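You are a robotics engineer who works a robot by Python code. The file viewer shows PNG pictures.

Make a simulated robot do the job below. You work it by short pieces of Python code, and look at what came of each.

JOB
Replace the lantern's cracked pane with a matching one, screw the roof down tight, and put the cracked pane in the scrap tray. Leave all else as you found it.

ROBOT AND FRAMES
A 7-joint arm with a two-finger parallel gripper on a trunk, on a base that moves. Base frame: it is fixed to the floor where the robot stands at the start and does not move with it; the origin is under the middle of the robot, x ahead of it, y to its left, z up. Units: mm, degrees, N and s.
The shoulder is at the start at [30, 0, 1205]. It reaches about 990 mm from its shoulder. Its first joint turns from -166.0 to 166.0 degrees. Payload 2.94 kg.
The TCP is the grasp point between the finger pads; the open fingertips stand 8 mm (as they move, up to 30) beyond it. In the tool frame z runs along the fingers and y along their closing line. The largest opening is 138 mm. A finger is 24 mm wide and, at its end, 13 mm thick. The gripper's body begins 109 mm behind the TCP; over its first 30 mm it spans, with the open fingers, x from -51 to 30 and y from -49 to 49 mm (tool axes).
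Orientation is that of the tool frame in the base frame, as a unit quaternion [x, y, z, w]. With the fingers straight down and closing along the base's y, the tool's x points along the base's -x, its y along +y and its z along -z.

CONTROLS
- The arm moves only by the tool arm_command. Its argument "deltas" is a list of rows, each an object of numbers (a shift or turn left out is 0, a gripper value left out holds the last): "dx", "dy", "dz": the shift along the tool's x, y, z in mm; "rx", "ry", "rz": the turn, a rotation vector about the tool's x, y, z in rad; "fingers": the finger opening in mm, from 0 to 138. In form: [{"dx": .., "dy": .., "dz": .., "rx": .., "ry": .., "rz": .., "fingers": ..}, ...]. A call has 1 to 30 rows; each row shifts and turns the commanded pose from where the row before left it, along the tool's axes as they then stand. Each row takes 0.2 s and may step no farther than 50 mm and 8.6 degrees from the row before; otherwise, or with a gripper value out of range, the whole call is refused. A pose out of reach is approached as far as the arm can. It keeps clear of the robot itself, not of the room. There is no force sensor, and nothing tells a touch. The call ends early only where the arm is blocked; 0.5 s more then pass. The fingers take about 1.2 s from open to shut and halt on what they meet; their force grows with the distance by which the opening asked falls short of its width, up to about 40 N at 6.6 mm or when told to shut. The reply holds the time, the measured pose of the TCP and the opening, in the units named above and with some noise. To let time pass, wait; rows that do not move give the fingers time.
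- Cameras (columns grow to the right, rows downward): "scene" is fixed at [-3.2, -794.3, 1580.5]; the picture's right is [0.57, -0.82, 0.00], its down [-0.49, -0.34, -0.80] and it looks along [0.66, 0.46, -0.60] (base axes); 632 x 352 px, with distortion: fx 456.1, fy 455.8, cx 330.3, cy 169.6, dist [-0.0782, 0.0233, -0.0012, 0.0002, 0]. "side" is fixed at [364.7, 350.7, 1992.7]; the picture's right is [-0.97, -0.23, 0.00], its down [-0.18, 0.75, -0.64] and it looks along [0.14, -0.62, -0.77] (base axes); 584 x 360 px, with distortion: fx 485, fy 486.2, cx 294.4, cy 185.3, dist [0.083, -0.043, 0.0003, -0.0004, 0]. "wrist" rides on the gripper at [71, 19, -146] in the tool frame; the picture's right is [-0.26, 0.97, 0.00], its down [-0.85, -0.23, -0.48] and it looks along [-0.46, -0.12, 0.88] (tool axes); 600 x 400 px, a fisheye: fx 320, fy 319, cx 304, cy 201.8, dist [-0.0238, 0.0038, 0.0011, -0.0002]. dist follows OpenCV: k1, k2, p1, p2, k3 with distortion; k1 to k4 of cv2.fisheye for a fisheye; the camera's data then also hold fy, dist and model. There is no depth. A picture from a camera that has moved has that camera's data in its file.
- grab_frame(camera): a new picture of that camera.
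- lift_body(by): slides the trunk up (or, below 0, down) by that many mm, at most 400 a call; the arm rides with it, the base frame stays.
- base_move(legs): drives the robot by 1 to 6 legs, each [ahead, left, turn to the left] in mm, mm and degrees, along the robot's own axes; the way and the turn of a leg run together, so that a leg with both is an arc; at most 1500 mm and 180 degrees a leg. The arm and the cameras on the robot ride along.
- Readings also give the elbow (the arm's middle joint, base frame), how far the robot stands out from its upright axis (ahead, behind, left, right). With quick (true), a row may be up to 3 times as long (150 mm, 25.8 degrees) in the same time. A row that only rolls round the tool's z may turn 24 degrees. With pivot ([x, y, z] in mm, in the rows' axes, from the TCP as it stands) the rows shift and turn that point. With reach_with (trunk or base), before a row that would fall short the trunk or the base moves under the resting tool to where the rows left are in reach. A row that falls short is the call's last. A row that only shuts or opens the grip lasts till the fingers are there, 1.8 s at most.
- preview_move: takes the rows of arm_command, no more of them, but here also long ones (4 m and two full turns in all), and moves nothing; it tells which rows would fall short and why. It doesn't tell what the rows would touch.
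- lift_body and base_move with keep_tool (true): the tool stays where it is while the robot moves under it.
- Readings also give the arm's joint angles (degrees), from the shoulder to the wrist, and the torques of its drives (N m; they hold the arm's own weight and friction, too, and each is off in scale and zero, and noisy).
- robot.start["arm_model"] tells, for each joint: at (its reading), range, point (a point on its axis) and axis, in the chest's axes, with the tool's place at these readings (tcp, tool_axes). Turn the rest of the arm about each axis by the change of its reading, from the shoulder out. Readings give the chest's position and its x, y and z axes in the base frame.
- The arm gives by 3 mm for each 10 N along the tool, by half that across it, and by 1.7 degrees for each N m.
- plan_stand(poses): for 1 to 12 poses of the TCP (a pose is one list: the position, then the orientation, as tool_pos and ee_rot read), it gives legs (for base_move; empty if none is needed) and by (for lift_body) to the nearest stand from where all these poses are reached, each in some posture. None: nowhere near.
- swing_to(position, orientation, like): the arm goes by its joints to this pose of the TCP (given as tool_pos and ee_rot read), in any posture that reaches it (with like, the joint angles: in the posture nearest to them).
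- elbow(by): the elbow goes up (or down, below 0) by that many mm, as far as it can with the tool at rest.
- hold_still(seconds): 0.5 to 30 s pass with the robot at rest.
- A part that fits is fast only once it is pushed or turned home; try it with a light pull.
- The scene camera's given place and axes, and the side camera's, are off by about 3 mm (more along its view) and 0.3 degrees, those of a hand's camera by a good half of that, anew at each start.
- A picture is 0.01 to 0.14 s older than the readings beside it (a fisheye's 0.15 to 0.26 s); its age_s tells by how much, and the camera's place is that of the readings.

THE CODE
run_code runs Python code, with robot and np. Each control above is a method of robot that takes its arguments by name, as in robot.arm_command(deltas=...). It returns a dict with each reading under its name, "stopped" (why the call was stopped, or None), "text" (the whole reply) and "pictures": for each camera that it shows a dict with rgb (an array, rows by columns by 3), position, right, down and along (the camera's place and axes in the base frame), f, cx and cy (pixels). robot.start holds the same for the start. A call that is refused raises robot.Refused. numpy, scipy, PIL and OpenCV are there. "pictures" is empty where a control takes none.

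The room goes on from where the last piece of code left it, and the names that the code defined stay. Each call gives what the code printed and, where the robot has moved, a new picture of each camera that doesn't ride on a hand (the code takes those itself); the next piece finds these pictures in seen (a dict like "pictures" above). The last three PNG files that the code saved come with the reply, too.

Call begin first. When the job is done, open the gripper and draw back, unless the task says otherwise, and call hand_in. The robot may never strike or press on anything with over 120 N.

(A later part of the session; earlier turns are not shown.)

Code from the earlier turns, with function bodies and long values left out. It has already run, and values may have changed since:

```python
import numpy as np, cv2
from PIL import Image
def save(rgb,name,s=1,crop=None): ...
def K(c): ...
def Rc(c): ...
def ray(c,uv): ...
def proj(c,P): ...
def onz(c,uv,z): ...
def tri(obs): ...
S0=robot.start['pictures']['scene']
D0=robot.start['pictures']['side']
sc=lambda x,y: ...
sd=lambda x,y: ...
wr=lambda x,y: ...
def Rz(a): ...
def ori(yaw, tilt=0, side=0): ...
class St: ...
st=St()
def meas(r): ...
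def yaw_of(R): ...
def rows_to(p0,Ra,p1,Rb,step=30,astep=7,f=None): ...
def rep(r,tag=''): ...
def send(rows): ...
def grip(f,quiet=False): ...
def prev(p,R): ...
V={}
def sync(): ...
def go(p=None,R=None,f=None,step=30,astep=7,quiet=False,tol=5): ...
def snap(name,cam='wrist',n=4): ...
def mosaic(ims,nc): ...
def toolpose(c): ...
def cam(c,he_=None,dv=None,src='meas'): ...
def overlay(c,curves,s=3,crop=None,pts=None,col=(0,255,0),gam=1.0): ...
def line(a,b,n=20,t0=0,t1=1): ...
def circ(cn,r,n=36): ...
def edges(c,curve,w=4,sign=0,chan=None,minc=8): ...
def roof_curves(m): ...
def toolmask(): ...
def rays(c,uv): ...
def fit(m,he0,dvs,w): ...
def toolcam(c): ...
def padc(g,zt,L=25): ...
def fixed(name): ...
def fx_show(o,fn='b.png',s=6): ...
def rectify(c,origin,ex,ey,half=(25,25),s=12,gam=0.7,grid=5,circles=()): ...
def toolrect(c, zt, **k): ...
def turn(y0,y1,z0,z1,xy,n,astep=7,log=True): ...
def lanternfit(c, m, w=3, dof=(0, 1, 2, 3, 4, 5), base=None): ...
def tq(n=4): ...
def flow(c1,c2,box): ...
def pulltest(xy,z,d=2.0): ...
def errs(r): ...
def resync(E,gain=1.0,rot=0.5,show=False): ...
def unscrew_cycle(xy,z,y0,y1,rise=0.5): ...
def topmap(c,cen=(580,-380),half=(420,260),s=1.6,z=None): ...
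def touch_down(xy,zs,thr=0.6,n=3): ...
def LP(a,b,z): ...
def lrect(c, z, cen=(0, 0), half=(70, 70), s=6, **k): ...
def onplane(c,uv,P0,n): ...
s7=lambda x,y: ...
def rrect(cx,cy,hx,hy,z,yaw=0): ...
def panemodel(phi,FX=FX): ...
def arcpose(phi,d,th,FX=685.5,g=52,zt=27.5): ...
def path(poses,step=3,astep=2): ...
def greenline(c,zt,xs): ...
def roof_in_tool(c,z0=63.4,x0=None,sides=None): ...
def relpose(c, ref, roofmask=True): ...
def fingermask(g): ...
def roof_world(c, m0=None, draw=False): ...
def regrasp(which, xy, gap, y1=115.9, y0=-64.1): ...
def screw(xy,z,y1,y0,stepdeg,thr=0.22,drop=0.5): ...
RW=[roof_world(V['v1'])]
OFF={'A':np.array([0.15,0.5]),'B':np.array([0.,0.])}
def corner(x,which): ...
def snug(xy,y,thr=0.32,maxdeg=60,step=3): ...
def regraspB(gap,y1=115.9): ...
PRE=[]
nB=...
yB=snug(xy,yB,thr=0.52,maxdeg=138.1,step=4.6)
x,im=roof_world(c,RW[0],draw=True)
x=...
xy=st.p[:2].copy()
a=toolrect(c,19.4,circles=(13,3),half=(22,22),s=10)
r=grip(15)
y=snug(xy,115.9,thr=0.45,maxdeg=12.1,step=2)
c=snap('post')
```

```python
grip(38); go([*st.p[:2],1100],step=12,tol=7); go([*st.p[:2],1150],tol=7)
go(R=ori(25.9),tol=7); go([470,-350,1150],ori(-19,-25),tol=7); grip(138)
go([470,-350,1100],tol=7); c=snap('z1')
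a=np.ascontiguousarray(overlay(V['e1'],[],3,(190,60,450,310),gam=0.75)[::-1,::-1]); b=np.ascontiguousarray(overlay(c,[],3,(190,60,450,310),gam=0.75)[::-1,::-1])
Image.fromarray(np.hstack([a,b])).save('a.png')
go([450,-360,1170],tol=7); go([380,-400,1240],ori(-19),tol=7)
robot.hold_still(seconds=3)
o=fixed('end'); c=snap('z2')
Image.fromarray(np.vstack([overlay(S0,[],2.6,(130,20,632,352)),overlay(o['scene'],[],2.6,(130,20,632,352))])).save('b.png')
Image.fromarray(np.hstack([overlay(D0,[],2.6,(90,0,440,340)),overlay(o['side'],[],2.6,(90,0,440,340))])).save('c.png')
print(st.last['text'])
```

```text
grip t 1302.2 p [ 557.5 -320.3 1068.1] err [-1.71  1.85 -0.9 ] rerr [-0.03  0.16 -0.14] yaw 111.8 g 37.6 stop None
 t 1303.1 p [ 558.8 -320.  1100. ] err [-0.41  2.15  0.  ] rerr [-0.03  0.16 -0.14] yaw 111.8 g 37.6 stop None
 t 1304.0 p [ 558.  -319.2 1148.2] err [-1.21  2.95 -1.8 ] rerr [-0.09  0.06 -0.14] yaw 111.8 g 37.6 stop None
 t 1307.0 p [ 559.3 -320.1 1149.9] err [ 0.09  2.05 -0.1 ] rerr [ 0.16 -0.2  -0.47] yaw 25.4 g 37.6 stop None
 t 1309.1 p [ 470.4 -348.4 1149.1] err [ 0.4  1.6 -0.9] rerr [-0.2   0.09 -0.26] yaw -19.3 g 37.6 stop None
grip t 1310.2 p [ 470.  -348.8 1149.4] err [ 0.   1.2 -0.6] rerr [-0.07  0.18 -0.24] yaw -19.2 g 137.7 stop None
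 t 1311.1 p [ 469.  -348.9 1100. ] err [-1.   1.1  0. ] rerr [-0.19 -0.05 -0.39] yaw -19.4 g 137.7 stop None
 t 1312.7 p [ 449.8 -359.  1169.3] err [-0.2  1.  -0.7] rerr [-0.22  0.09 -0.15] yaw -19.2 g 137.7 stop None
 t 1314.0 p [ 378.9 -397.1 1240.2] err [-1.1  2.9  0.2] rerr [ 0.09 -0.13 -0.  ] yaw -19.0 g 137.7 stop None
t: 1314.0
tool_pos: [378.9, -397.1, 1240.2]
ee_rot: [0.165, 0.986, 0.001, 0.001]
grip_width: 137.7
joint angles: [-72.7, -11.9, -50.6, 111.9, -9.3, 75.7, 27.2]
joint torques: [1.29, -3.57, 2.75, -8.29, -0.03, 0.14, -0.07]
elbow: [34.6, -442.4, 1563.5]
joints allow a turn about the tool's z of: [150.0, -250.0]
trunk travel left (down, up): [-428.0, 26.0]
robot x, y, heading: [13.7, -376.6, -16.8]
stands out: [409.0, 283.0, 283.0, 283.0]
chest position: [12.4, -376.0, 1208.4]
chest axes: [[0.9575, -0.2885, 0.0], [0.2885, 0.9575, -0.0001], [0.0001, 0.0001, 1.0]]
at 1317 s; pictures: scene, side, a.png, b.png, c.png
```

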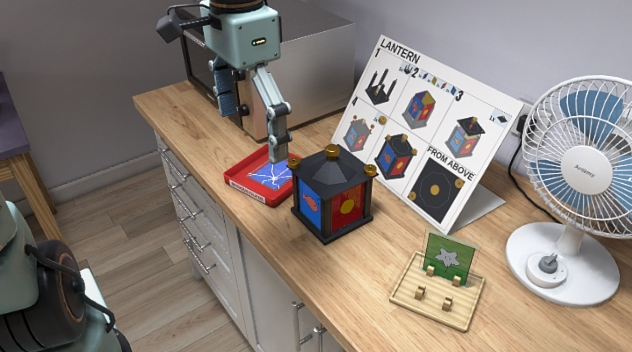

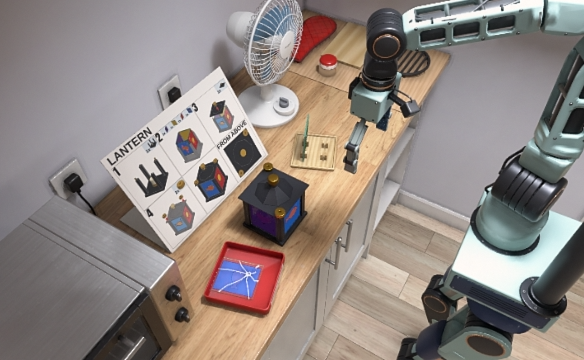

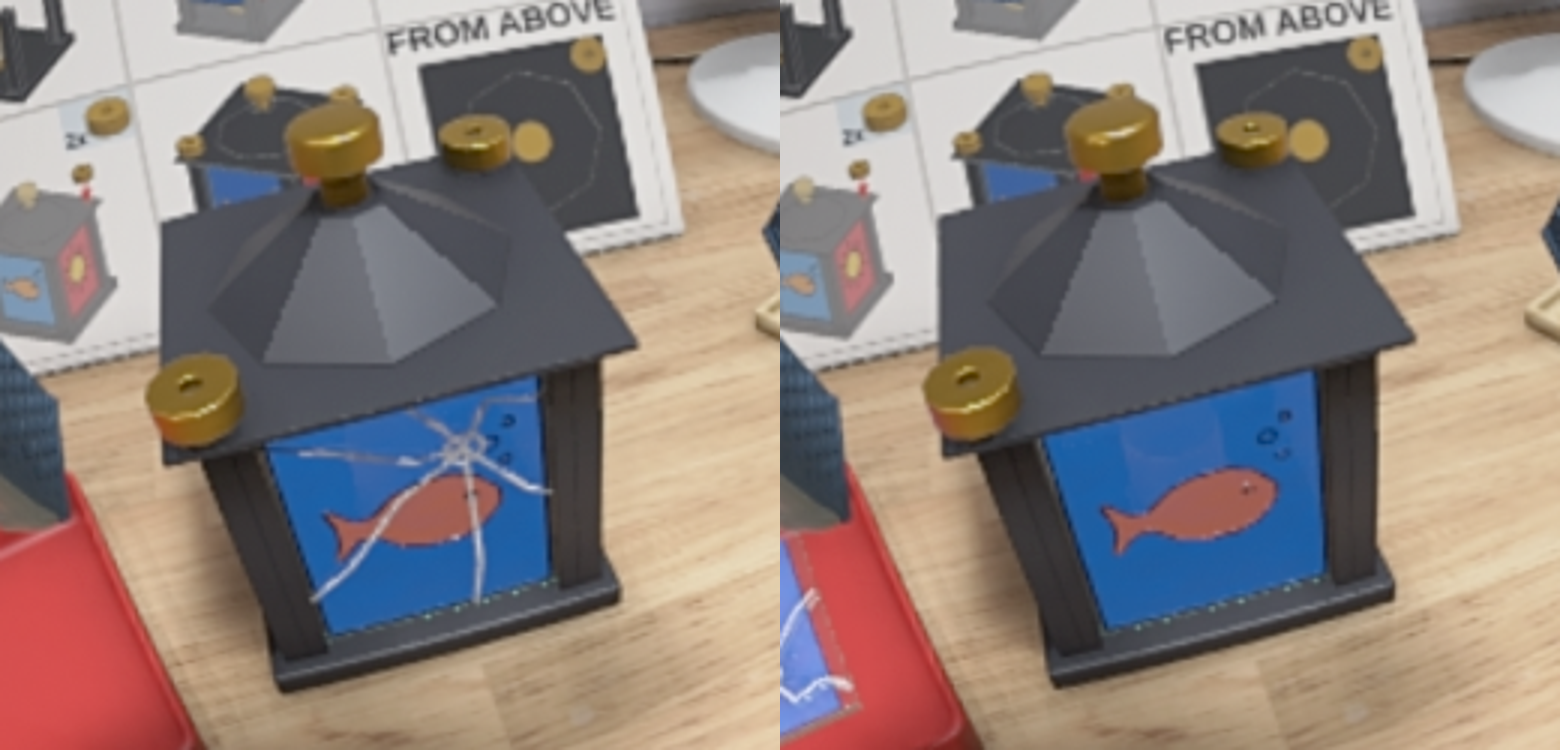

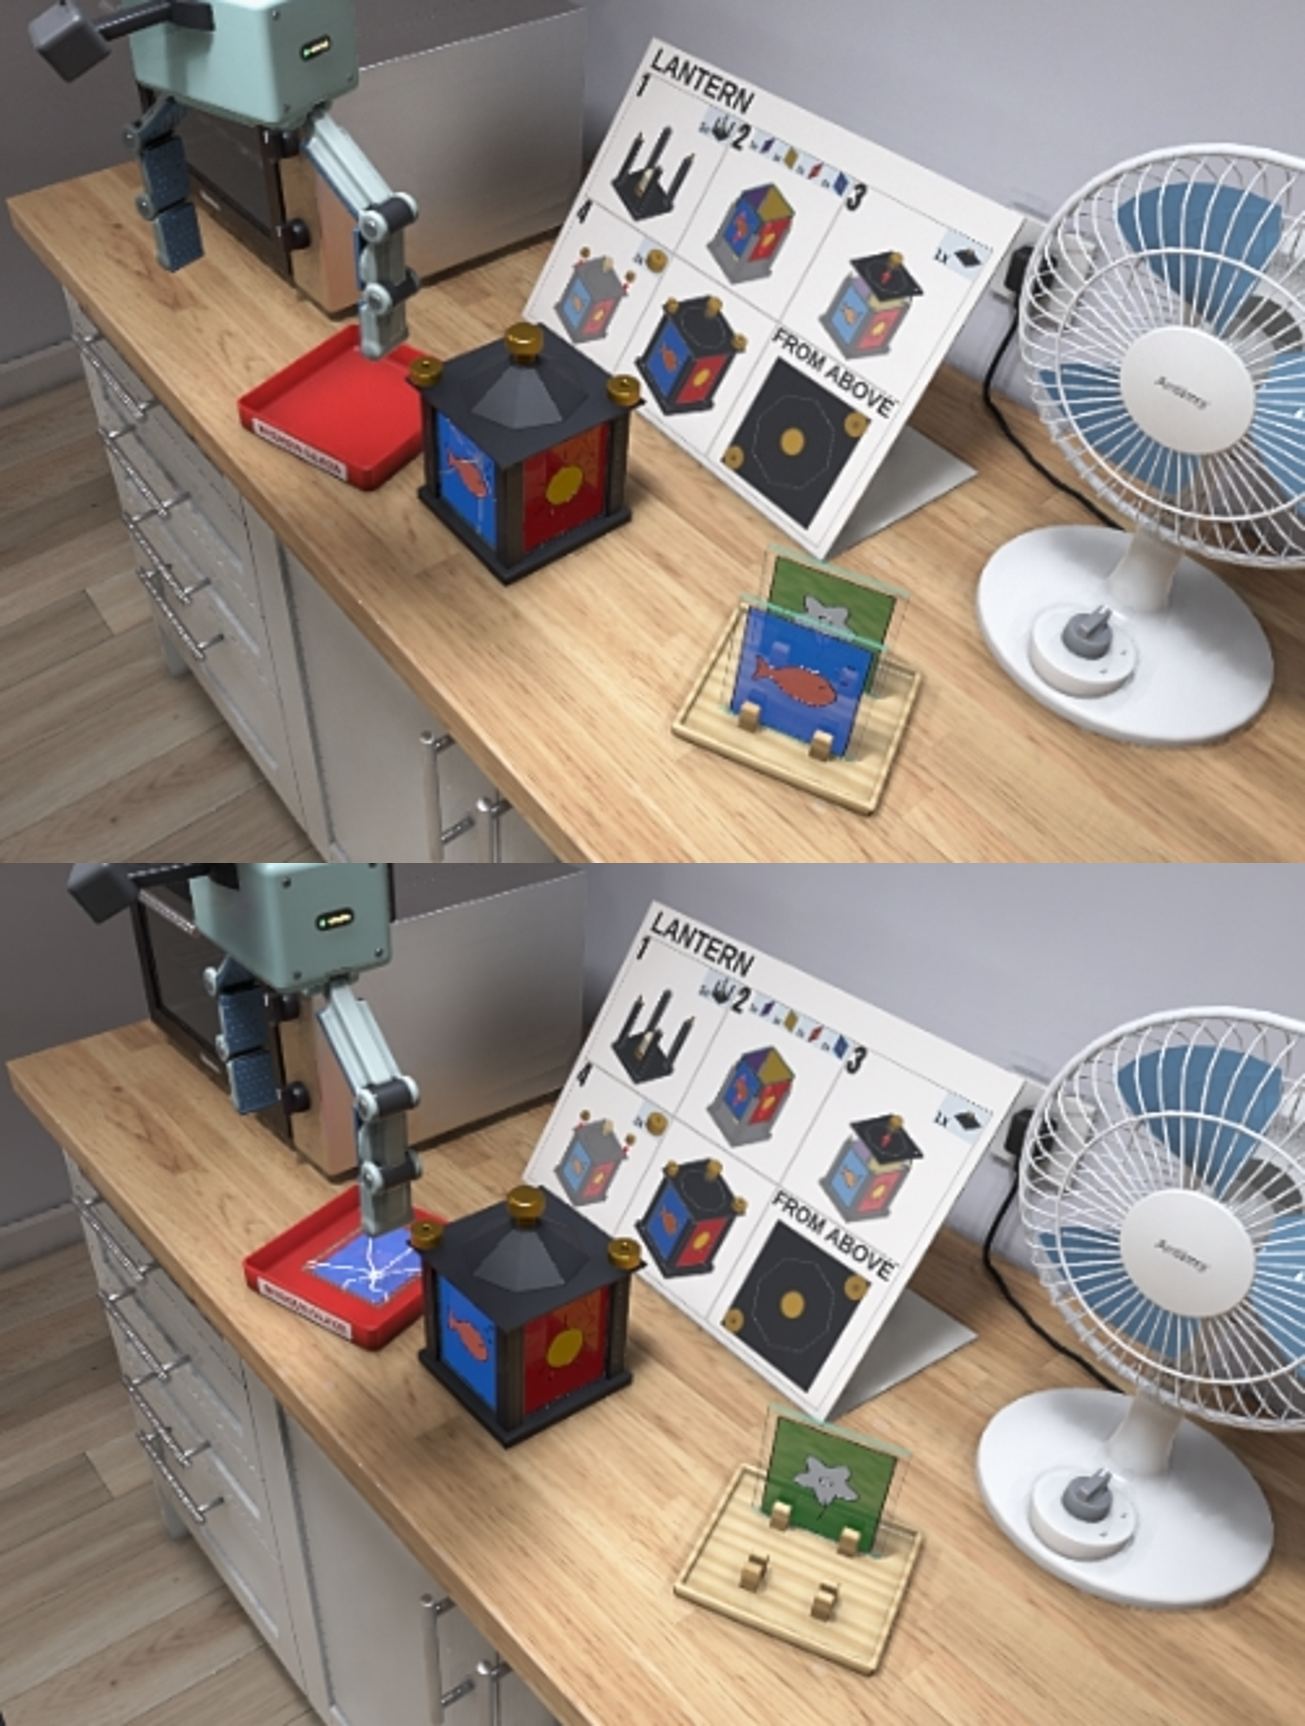

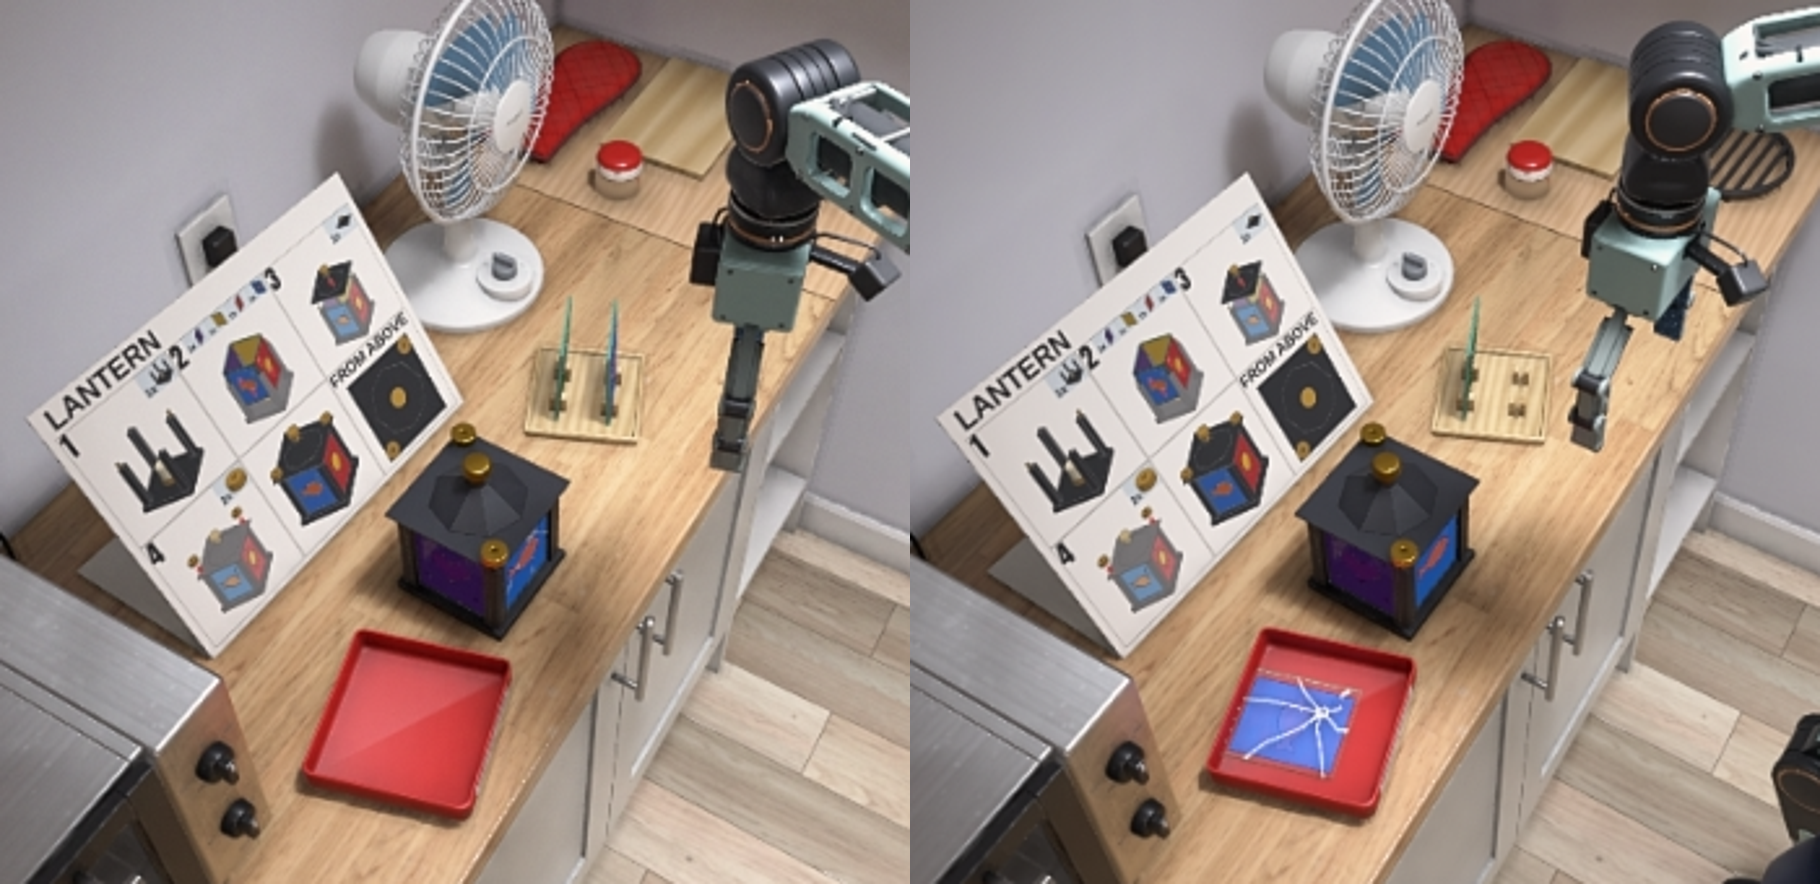

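Request:
hand_in()

```text
Handed in.
```

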